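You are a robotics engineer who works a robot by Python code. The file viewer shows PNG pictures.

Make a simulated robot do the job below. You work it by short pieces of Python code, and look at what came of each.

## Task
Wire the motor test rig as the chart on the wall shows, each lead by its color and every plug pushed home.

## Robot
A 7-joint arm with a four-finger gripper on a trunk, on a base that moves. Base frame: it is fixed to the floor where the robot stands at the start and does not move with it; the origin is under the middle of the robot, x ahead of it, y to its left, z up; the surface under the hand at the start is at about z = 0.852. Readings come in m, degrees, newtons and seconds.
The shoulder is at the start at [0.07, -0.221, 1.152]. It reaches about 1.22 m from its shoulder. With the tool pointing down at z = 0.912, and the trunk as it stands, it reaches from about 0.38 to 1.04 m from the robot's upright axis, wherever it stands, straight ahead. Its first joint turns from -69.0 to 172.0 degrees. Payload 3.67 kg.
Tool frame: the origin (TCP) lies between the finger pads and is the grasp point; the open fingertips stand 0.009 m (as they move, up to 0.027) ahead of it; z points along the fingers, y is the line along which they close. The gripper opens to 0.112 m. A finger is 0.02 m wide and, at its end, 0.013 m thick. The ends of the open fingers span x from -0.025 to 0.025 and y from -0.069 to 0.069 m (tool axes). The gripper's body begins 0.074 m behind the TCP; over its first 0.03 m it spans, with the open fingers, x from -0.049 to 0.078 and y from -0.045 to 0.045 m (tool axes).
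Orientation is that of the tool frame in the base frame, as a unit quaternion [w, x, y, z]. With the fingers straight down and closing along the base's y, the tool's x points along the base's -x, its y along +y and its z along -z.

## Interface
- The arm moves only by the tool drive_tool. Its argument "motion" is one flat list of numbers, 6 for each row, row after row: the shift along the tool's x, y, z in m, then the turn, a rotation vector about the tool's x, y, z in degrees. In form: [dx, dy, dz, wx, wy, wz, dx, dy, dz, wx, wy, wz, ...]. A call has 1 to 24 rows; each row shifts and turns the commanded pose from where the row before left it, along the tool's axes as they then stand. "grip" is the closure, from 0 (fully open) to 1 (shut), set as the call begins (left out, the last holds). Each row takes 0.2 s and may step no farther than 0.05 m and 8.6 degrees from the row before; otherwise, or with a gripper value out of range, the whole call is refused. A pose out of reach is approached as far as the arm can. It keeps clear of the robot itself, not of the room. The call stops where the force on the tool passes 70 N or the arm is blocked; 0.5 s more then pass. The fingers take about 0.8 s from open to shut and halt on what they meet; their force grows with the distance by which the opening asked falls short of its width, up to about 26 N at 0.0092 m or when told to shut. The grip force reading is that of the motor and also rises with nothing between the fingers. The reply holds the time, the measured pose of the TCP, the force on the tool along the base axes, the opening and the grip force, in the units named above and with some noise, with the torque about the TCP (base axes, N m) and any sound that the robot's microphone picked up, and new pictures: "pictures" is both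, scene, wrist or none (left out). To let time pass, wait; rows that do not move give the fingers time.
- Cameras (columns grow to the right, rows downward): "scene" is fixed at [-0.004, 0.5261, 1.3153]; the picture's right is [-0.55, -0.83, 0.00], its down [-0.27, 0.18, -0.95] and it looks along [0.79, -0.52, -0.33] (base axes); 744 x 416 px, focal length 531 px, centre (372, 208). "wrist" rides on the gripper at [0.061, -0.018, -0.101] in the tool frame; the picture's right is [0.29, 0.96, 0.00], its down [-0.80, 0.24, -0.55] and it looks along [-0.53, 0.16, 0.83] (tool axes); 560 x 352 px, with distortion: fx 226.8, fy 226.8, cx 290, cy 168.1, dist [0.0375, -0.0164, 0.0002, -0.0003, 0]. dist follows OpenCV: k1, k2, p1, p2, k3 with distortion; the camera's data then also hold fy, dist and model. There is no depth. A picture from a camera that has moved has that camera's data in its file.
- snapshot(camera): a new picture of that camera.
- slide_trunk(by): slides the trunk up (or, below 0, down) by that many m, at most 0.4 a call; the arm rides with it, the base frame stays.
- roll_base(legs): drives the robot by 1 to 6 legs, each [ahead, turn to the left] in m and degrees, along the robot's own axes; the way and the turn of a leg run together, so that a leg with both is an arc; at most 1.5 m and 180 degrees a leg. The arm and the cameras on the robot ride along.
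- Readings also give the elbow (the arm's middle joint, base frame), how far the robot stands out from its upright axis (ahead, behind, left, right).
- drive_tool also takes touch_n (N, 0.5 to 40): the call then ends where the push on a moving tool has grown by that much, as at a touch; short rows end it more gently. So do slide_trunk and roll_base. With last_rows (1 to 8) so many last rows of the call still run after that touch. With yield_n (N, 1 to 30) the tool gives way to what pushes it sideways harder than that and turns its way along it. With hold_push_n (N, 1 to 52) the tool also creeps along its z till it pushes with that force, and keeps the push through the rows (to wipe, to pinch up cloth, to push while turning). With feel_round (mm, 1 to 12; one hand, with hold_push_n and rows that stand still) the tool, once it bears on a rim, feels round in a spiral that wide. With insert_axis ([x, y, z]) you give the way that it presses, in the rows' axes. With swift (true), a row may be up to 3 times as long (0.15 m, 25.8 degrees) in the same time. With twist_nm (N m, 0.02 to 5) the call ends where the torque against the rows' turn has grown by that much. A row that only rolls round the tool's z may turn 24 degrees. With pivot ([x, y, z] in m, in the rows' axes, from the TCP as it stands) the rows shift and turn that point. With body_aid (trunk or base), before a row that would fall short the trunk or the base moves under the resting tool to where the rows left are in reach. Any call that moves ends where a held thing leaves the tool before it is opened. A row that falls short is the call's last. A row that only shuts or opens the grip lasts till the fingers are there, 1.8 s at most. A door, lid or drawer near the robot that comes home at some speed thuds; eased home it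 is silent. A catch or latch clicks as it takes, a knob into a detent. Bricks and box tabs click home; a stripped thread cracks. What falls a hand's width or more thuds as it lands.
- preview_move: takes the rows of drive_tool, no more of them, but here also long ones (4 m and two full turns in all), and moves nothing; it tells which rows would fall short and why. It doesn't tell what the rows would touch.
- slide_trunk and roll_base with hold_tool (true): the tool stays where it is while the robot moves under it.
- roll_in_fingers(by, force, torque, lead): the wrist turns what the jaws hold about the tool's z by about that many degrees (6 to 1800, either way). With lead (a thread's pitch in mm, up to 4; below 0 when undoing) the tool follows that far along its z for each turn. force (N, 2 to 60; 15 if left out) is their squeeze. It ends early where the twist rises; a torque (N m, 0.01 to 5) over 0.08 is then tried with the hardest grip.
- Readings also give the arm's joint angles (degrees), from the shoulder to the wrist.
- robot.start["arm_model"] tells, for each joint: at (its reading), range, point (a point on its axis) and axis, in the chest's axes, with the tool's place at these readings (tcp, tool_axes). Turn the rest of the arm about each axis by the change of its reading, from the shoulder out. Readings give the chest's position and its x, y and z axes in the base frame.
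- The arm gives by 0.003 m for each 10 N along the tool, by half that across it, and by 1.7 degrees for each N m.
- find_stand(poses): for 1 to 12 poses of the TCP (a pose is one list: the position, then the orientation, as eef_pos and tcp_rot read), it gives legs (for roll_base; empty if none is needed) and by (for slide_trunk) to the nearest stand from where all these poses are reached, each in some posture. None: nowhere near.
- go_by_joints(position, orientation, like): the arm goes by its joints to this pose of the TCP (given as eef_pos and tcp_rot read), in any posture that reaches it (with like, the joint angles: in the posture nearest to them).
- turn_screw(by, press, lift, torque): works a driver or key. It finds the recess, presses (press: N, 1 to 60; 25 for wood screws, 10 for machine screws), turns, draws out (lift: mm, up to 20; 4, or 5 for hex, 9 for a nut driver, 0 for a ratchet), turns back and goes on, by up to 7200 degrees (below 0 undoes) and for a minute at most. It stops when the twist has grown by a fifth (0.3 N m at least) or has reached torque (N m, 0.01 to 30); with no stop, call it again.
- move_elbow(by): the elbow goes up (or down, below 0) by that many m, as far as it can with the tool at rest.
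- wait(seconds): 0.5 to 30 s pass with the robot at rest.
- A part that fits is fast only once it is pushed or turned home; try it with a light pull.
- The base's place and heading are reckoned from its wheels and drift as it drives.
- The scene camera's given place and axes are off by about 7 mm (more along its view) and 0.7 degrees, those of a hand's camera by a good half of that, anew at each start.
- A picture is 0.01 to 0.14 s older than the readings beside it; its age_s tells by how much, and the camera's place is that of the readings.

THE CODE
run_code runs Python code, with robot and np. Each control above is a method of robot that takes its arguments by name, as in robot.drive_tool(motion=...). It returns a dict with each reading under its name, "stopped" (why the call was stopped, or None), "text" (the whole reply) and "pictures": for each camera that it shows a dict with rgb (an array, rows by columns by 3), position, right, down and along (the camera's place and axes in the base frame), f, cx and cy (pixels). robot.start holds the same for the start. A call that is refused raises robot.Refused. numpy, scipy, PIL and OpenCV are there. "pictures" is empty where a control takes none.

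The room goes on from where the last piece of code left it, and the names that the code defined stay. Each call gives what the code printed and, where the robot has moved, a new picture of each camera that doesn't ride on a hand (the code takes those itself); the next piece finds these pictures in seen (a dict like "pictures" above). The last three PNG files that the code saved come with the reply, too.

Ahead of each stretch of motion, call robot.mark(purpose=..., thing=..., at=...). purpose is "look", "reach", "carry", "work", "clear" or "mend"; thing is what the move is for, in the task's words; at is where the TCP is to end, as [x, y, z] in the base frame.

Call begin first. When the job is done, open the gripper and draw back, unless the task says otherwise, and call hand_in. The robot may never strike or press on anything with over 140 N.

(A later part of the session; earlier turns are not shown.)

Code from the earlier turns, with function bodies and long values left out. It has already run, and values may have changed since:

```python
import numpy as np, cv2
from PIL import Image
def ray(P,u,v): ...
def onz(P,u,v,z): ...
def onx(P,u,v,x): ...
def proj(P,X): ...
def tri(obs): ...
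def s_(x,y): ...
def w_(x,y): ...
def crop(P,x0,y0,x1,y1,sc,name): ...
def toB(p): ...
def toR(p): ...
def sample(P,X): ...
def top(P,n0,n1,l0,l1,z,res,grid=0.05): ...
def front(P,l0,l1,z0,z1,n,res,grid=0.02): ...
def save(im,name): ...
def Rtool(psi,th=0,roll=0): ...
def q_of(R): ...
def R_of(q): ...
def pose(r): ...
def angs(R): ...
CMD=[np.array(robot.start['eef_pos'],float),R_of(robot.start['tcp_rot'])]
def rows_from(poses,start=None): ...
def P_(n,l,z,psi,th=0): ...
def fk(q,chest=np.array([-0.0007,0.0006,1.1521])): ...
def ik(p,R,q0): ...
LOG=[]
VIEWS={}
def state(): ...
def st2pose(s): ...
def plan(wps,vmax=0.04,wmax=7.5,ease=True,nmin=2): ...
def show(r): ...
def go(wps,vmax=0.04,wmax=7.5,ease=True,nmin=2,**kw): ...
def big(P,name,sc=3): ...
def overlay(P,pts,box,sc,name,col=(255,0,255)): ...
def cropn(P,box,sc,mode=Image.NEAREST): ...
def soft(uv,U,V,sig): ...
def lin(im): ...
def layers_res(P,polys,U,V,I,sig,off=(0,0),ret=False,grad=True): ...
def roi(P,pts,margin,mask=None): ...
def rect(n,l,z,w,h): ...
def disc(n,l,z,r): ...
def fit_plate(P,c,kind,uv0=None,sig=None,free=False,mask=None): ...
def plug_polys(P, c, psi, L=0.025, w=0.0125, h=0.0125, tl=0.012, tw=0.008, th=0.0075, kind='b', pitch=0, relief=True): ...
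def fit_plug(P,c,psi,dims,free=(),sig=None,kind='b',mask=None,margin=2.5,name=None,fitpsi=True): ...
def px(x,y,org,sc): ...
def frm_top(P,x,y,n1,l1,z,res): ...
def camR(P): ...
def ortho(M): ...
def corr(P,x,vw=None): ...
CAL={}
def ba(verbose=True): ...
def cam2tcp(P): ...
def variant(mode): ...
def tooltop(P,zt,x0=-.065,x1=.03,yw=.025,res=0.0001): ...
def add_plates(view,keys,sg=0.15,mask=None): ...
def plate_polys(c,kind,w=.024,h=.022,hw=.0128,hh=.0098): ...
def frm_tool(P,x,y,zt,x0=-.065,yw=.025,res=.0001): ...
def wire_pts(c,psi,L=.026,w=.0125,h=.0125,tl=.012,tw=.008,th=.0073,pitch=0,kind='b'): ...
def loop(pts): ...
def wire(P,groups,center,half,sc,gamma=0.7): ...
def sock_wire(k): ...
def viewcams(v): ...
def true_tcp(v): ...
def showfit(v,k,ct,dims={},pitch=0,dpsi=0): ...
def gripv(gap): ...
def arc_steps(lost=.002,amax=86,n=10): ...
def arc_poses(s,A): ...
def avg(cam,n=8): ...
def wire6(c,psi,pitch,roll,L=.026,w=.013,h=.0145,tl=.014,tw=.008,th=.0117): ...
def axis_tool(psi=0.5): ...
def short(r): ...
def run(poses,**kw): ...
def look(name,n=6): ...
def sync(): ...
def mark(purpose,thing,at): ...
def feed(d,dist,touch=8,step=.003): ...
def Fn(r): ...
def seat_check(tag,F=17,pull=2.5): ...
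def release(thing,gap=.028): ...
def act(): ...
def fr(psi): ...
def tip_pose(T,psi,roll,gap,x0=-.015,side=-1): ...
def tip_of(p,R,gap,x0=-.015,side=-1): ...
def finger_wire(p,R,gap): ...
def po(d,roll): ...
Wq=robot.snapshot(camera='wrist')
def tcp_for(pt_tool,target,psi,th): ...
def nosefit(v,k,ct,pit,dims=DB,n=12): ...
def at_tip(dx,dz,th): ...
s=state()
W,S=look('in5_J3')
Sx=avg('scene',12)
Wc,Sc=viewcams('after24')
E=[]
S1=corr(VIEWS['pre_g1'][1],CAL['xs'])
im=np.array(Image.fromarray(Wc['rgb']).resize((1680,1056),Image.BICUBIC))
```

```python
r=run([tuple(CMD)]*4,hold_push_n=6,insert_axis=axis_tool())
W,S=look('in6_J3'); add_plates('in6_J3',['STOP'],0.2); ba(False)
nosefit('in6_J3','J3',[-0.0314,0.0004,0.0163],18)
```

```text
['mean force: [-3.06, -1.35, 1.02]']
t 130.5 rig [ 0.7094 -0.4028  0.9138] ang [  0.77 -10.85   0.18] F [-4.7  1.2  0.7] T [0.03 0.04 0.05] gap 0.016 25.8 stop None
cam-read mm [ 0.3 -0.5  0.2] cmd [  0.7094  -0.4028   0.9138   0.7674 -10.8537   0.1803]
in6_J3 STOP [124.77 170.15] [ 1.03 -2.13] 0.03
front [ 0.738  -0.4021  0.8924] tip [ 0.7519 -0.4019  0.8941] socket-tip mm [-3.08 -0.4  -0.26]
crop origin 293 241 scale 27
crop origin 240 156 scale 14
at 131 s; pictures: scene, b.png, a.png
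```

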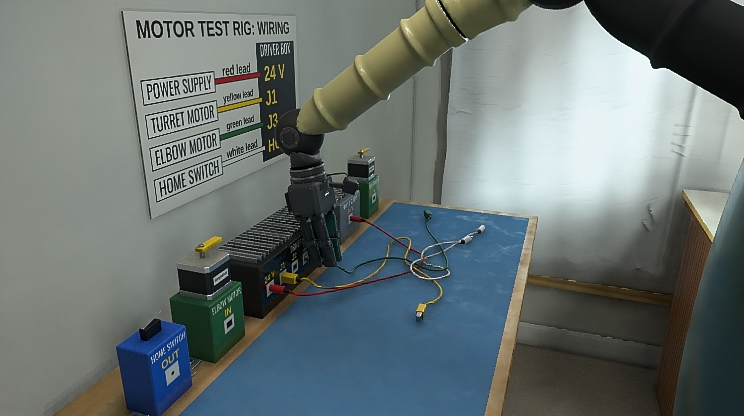

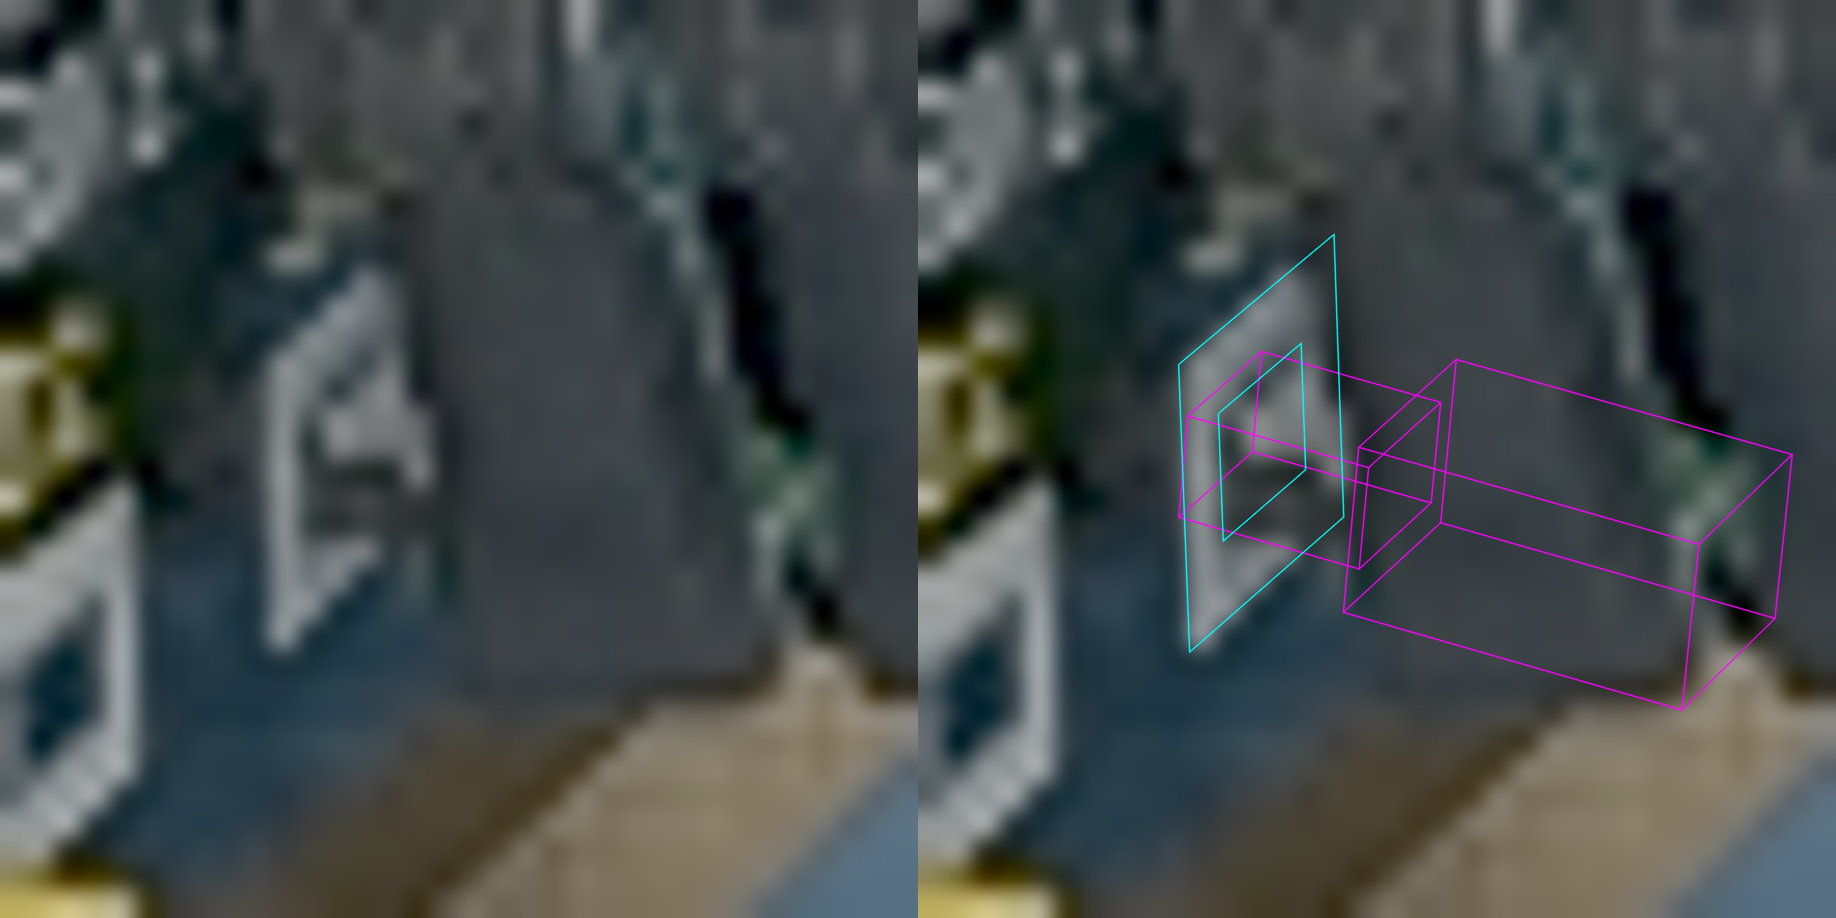

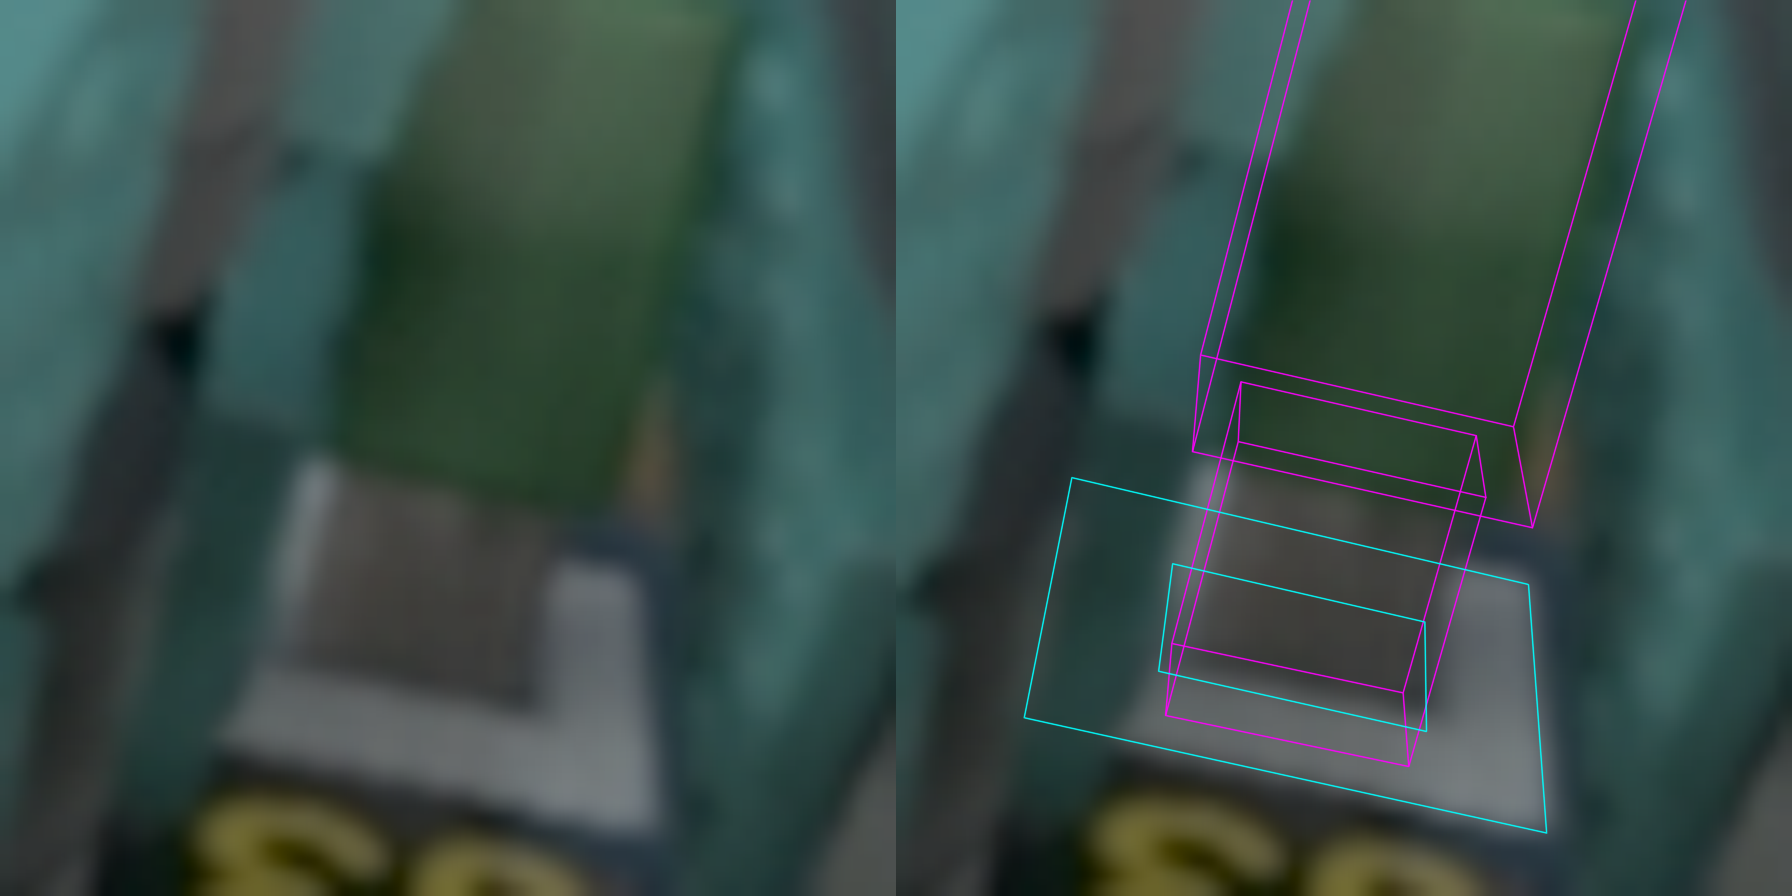

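```python
sync(); s=state(); pivT=np.array([-0.0155,0.0004,0.0215]); piv0=toR(CMD[0]+CMD[1]@pivT)
def at_piv(dx,dz,th): return st2pose(np.r_[tcp_for(pivT,piv0+[dx,0.0002,dz],s[3],th),s[3],th,0])
r=run([at_piv(*a) for a in ((0,.0003,-10.8),(0,.001,-10),(.0003,.0022,-7.5),(.0006,.0033,-4.5),(.001,.0042,-1.8),(.0013,.0046,0))],grip=gripv(0.0140))
W,S=look('lev_J3'); add_plates('lev_J3',['STOP'],0.2); ba(False)
nosefit('lev_J3','J3',[-0.0322,0.0004,0.0215],0)
```

```text
[]
t 132.7 rig [ 0.7097 -0.4045  0.9167] ang [0.6 0.  0. ] F [-1.  -0.  -2.8] T [0.01 0.14 0.06] gap 0.016 4.7 stop None
cam-read mm [-0.7  1.7  0.6] cmd [ 0.7063 -0.4026  0.9159  0.7674  0.      0.    ]
lev_J3 STOP [134.04 160.01] [-2.99  0.92] 0.036
front [ 0.7416 -0.4027  0.8944] tip [ 0.7556 -0.4025  0.8944] socket-tip mm [-6.78  0.13 -0.4 ]
crop origin 291 240 scale 27
crop origin 240 152 scale 14
at 133 s; pictures: scene, b.png, a.png
```

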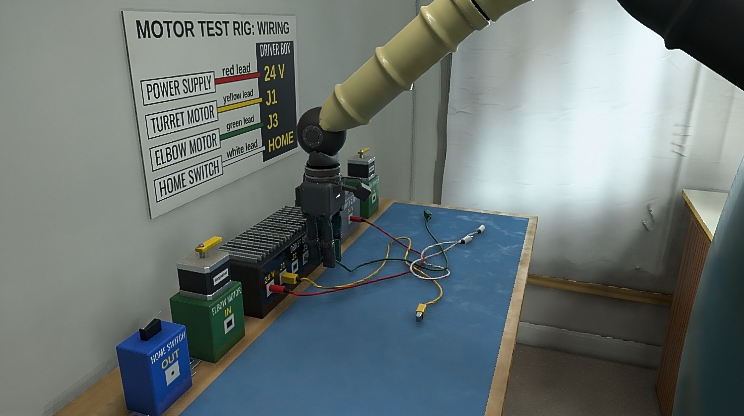

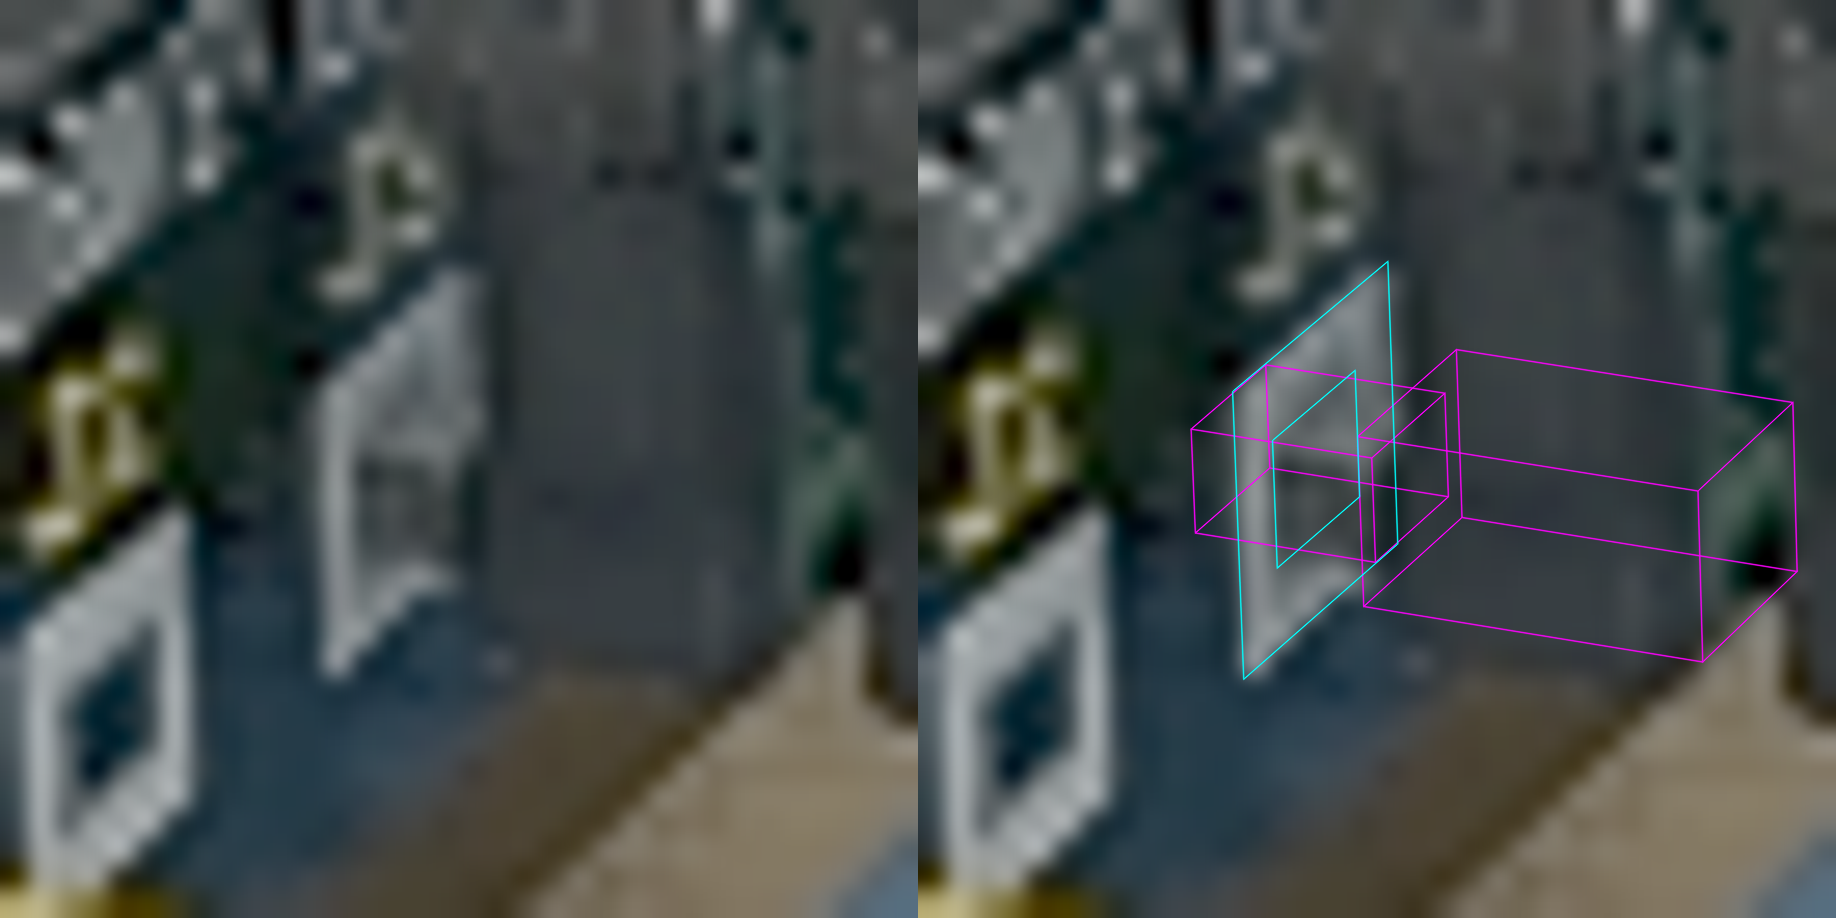

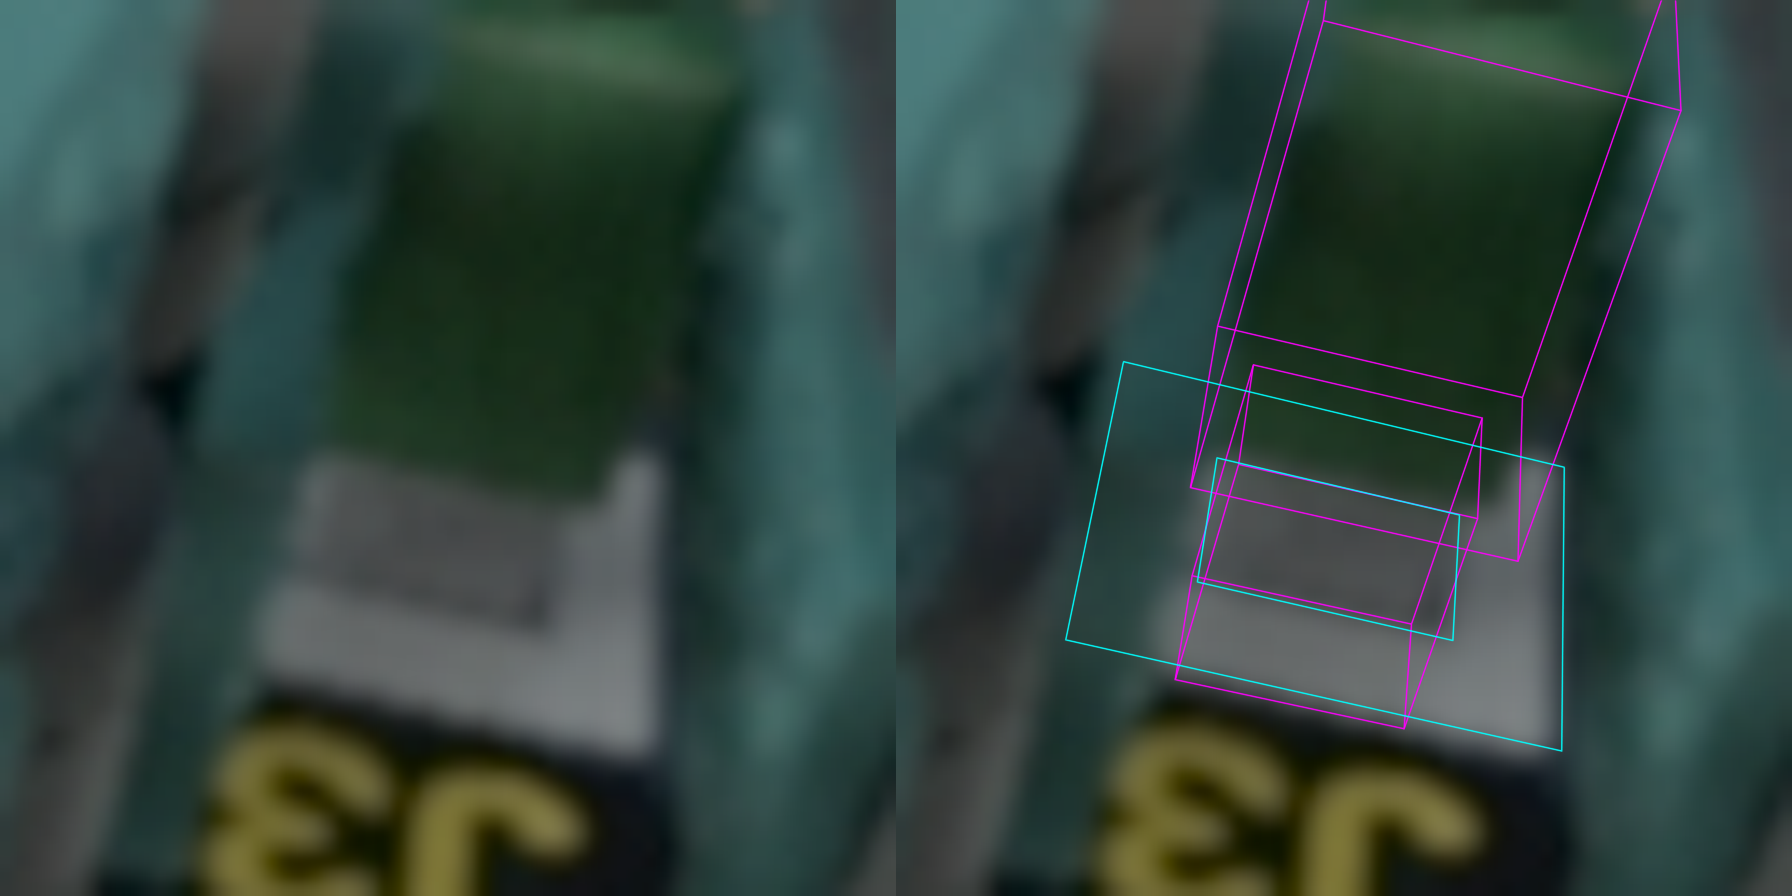

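```python
s=state()
r=run([st2pose(s+[x,0,z,0,0,0]) for x,z in ((0,-.0006),(.0005,-.001),(.0025,-.0011),(.005,-.0011),(.0075,-.0011))],grip=1.0,touch_n=9)
r=run([tuple(CMD)]*8,hold_push_n=19,insert_axis=axis_tool())
W,S=look('home_J3'); big(W,'w.png')
```

```text
["stopped in row 5: the force on the tool changed by as much as was asked; the commanded pose now lies on the row's line, as far along as the tool got"]
t 134.6 rig [ 0.712  -0.4025  0.9166] ang [ 0.85 -0.25 -0.03] F [-0.4 -0.4 -0.1] T [-0.05 -0.04  0.01] gap 0.016 25.3 stop stopped in row 5: the force on the tool changed by as much as was asked; the commanded pose now lies on the row's line, as far along as the tool got
['mean force: [-10.32, -6.28, 3.63]', 'heard: snap']
t 136.3 rig [ 0.7169 -0.4038  0.9168] ang [ 0.85 -0.62 -0.03] F [-20.4   1.2   3.9] T [ 0.01  0.35 -0.06] gap 0.016 25.8 stop None
cam-read mm [-0.9  1.1  1.2] cmd [ 0.7169 -0.4038  0.9168  0.8538 -0.6165 -0.0318]
at 136 s; pictures: scene, w.png
```

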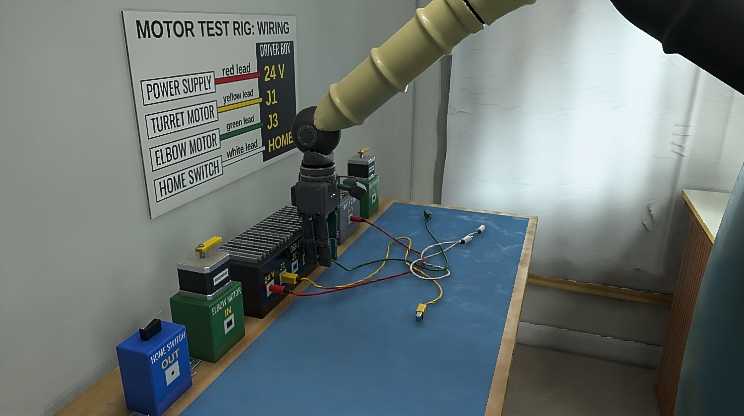

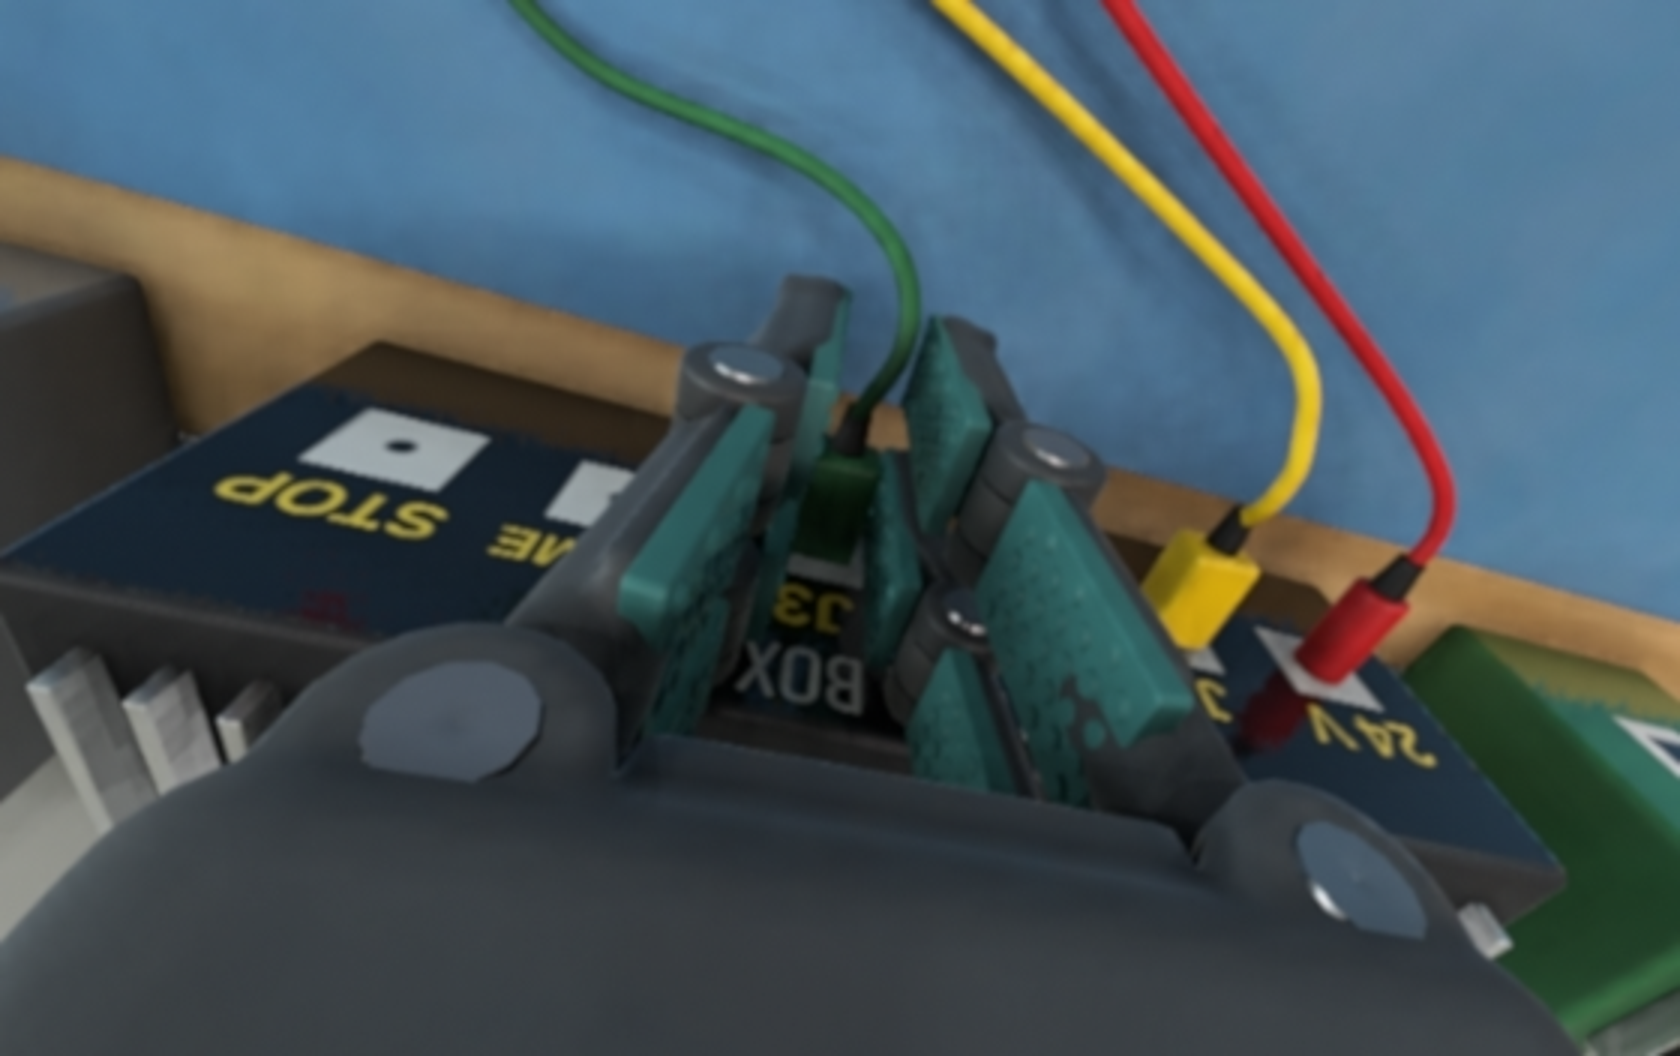

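```python
seat_check('J3',F=19,pull=3)
```

```text
cam-read mm [-0.9  1.1  1.2] cmd [ 0.7169 -0.4038  0.9168  0.8538 -0.6165 -0.0318]
[]
t 137.1 rig [ 0.7168 -0.4032  0.9165] ang [ 0.35  0.18 -0.18] F [ 5.2 -2.6  1.4] T [-0.07 -0.2  -0.12] gap 0.016 25.9 stop None
cam-read mm [-1.9  0.8  0.2] cmd [ 0.7085 -0.4036  0.9168  0.8538 -0.6165 -0.0318]
at 137 s; pictures: scene, a.png
```

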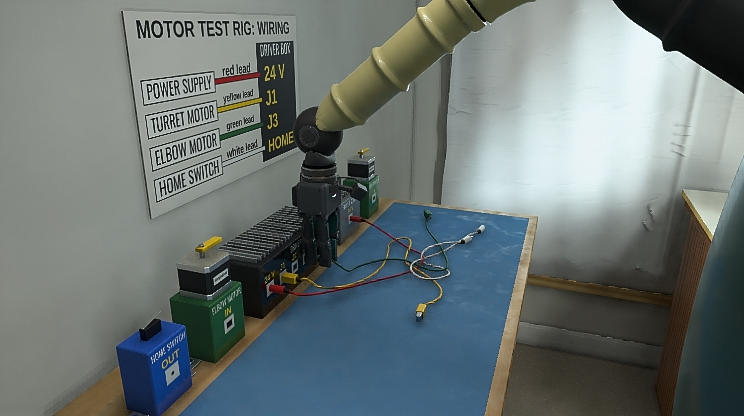

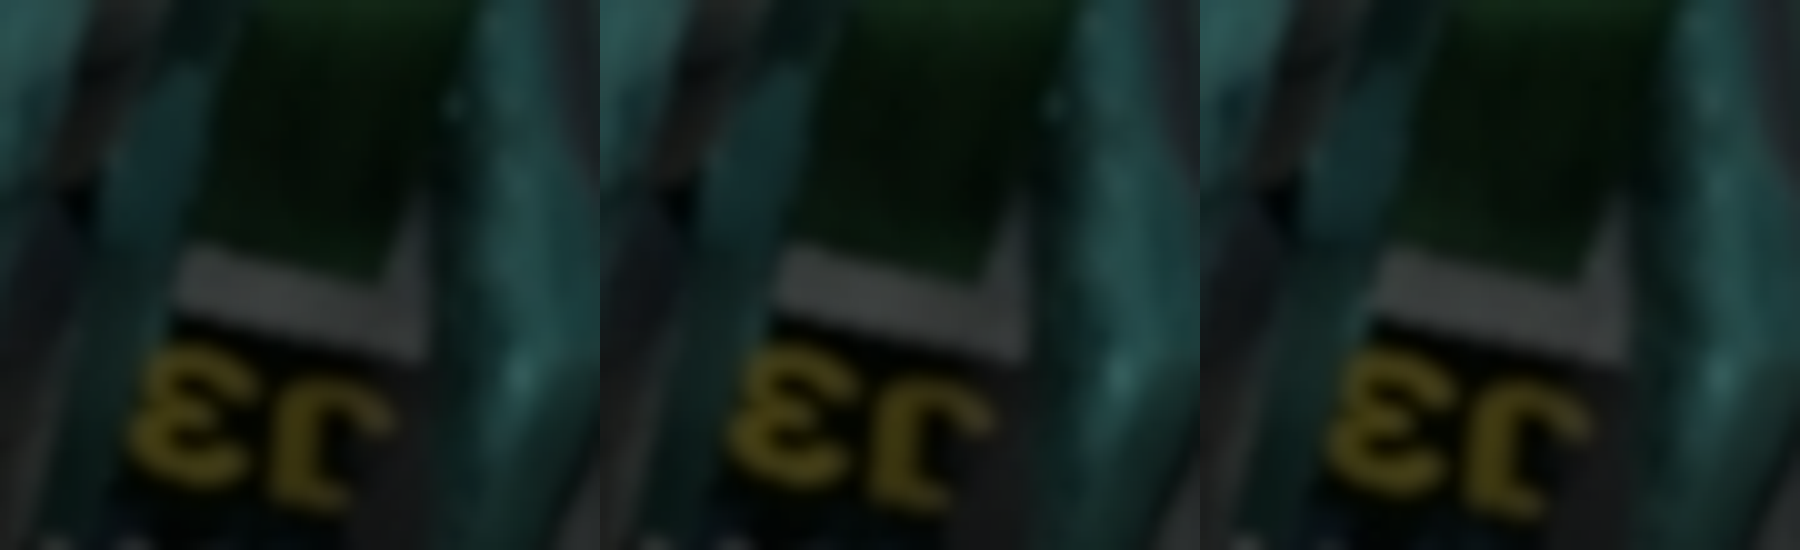

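```python
release('green plug in J3')
W,S=look('afterJ3',10)
save(top(S,0.33,0.80,-0.92,-0.2,0.857,0.0004),'a.png'); big(W,'w.png')
save(cropn(S,(350,195,510,335),10,Image.BICUBIC),'b.png')
```

```text
[]
t 138.9 rig [ 0.7078 -0.4024  0.9404] ang [ 0.49  0.4  -0.26] F [-0.1 -0.  -1. ] T [-0.01  0.01  0.01] gap 0.0279 0.0 stop None
cam-read mm [ 0.1 -0.5  0.6] cmd [ 0.7108 -0.4032  0.9405  0.3457  0.1264 -0.1817]
at 139 s; pictures: scene, a.png, w.png, b.png
```

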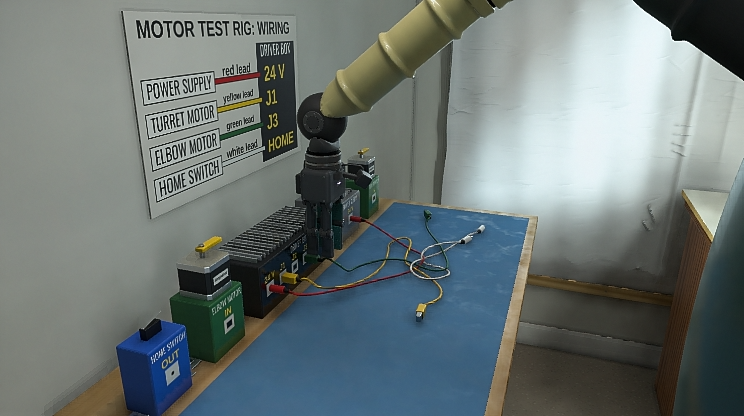

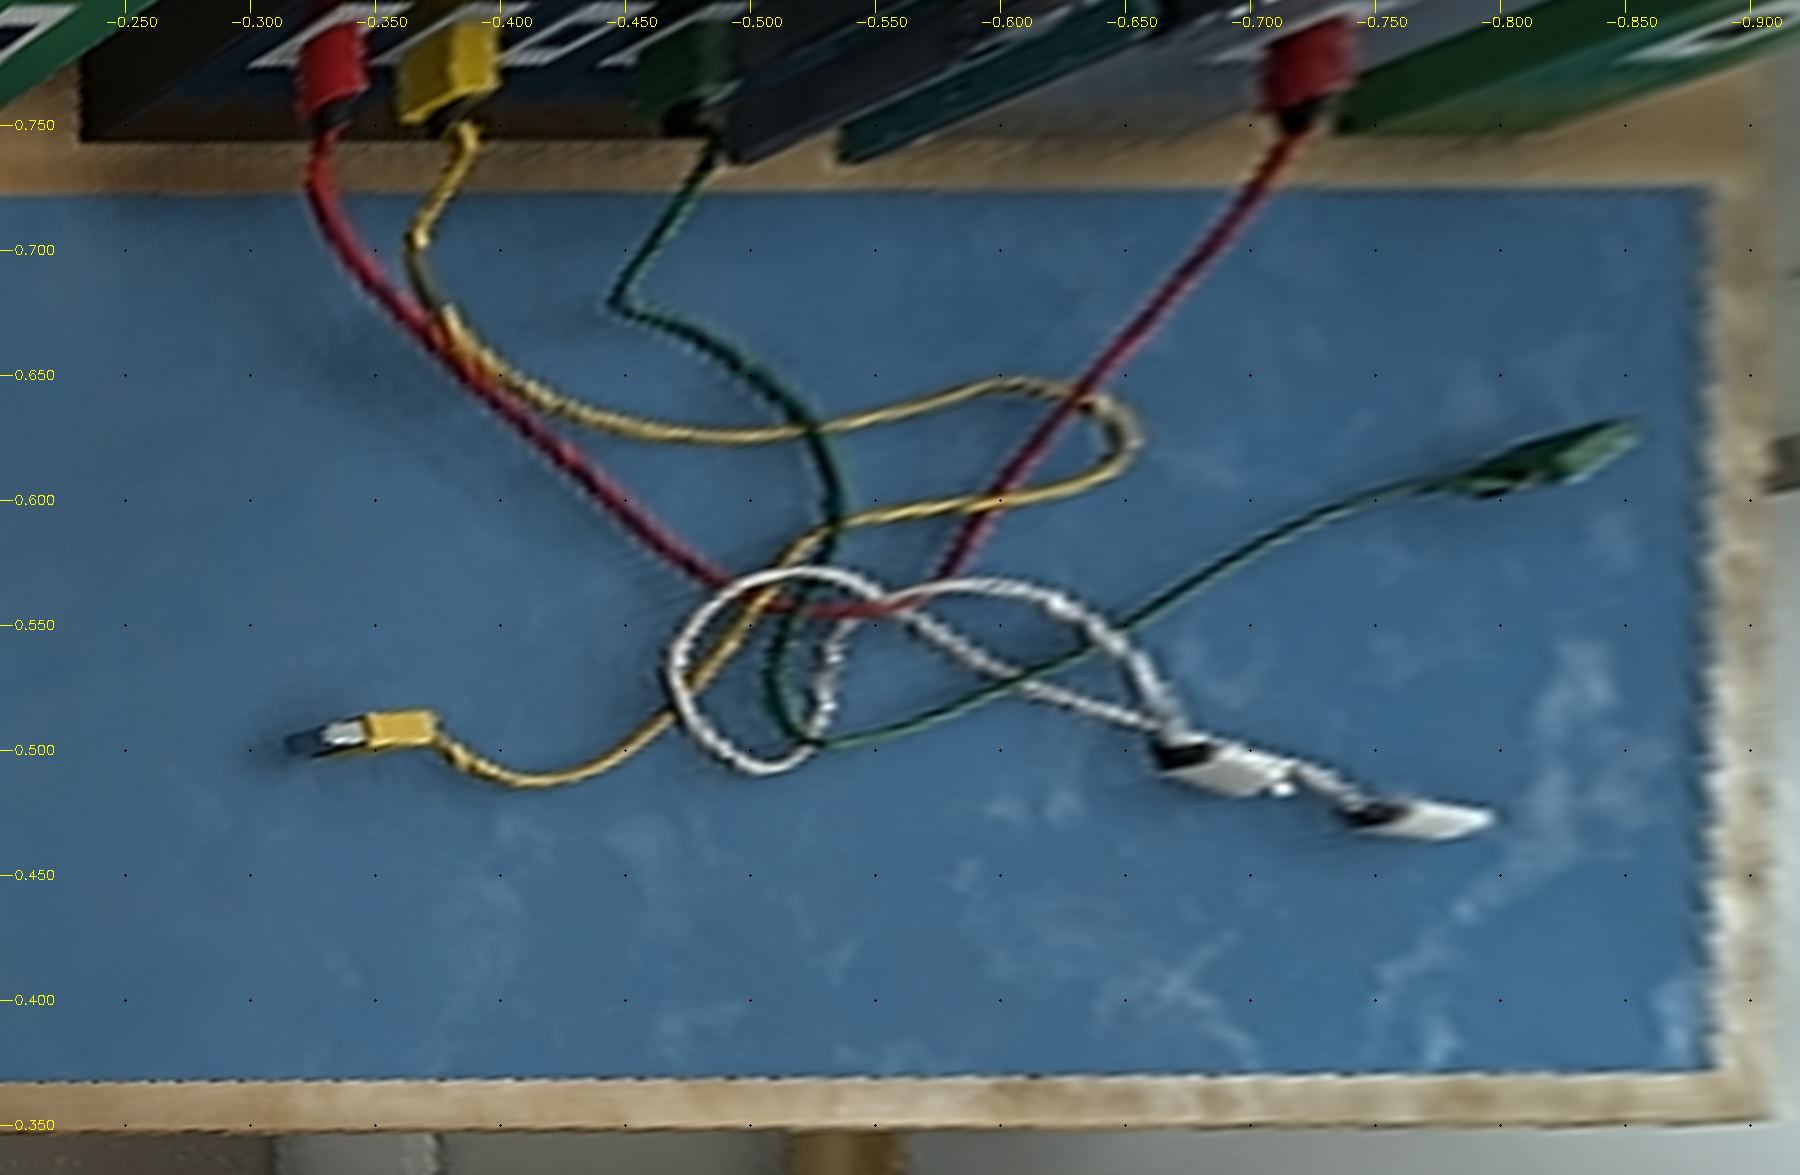

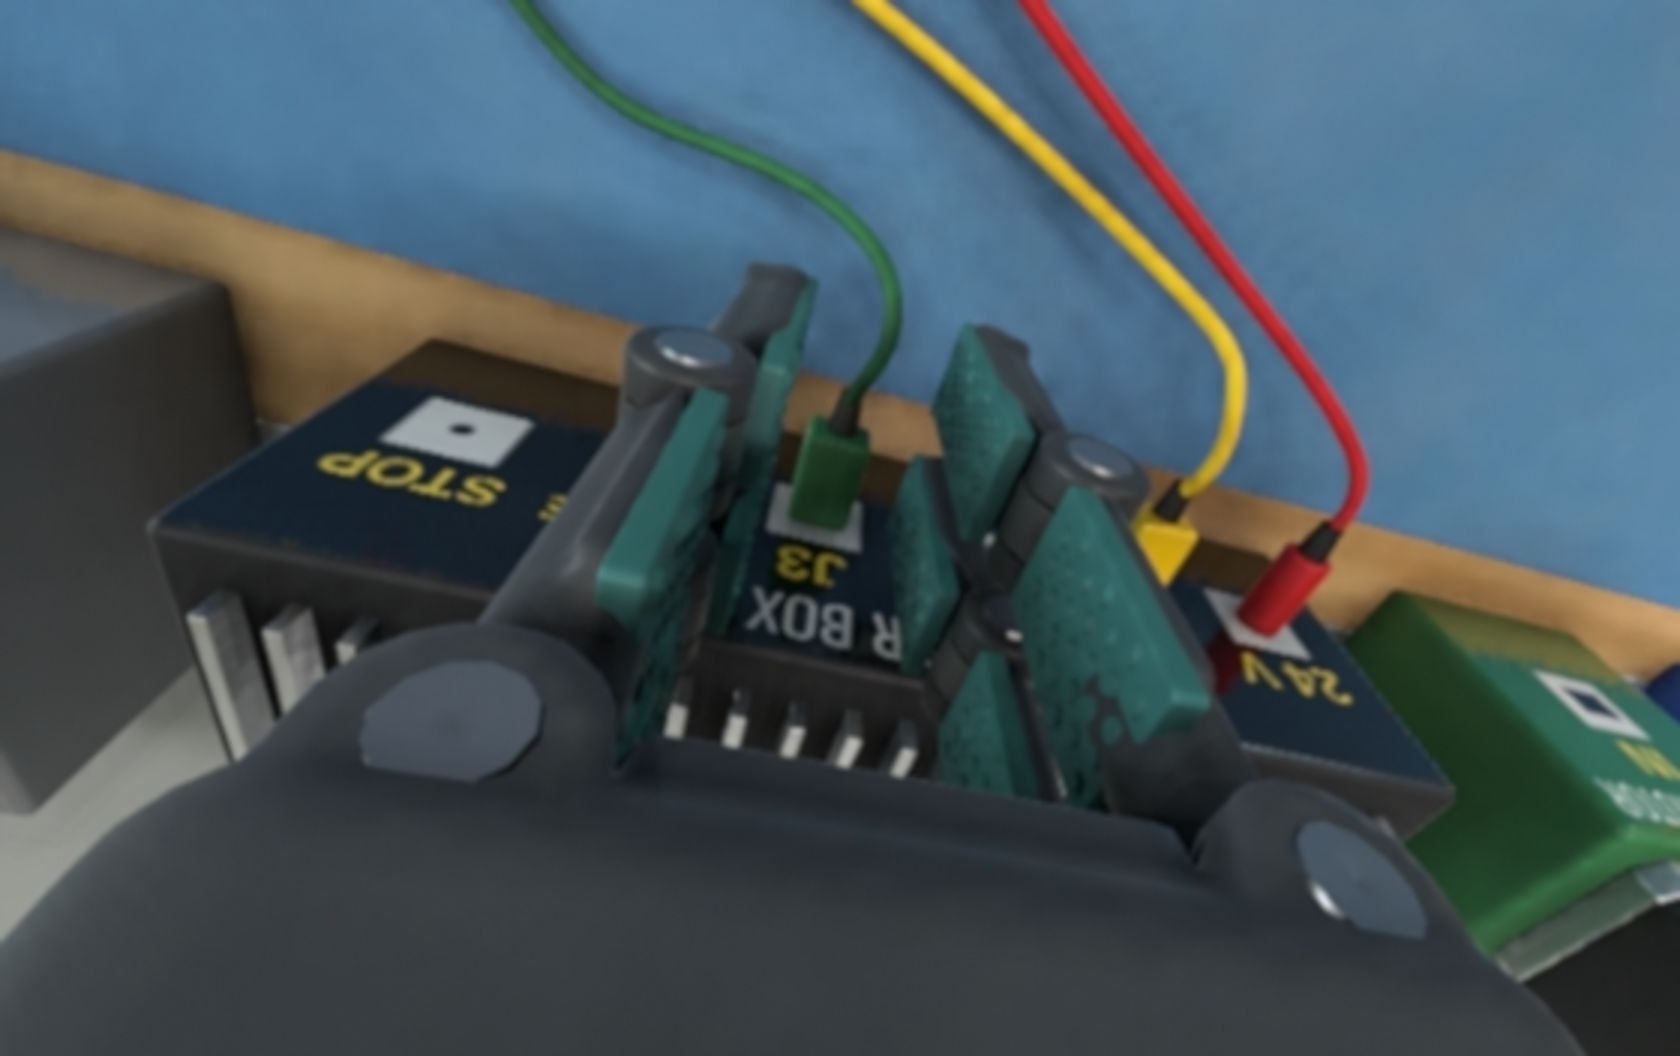

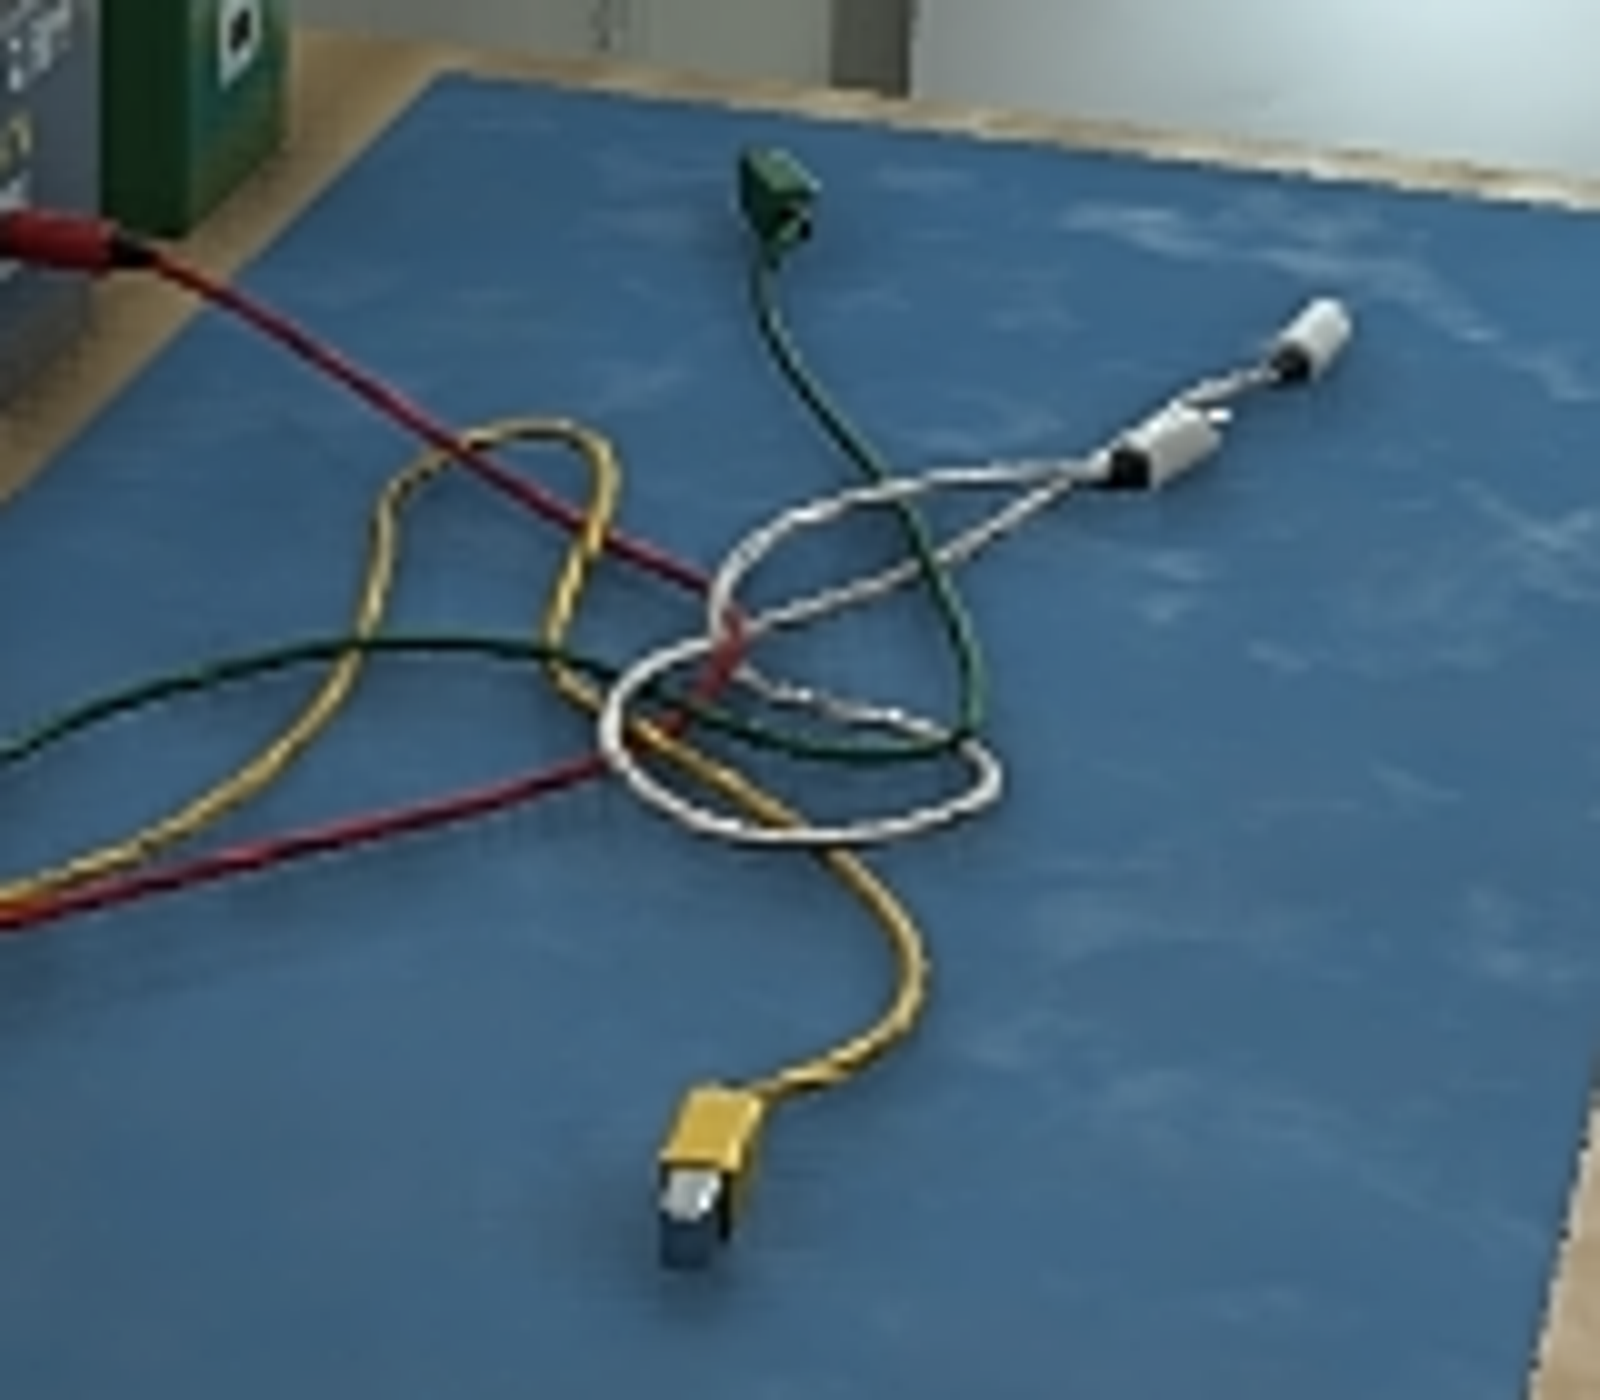

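```python
q=Wq['pictures']['wrist']
ims=[cropn(v,(225,70,355,220),6,Image.BICUBIC) for v in (VIEWS['po2_g1'][0],q,VIEWS['grip_g1'][0])]
save((255*(np.hstack(ims)/255.)**.7).astype(np.uint8),'a.png')
save(top(S,0.45,0.55,-0.46,-0.30,0.868,0.00012,0.01),'b.png')
c=np.array([0.5035,-0.3335,0.8604]); G=[(wire6(c,100,0,0,L=.026,w=.0128,h=.0158),(255,0,255))]
save(wire(S,G,c,20,22),'c.png')
```

```text
crop origin 399 293 scale 22
at 139 s; pictures: b.png, c.png
```

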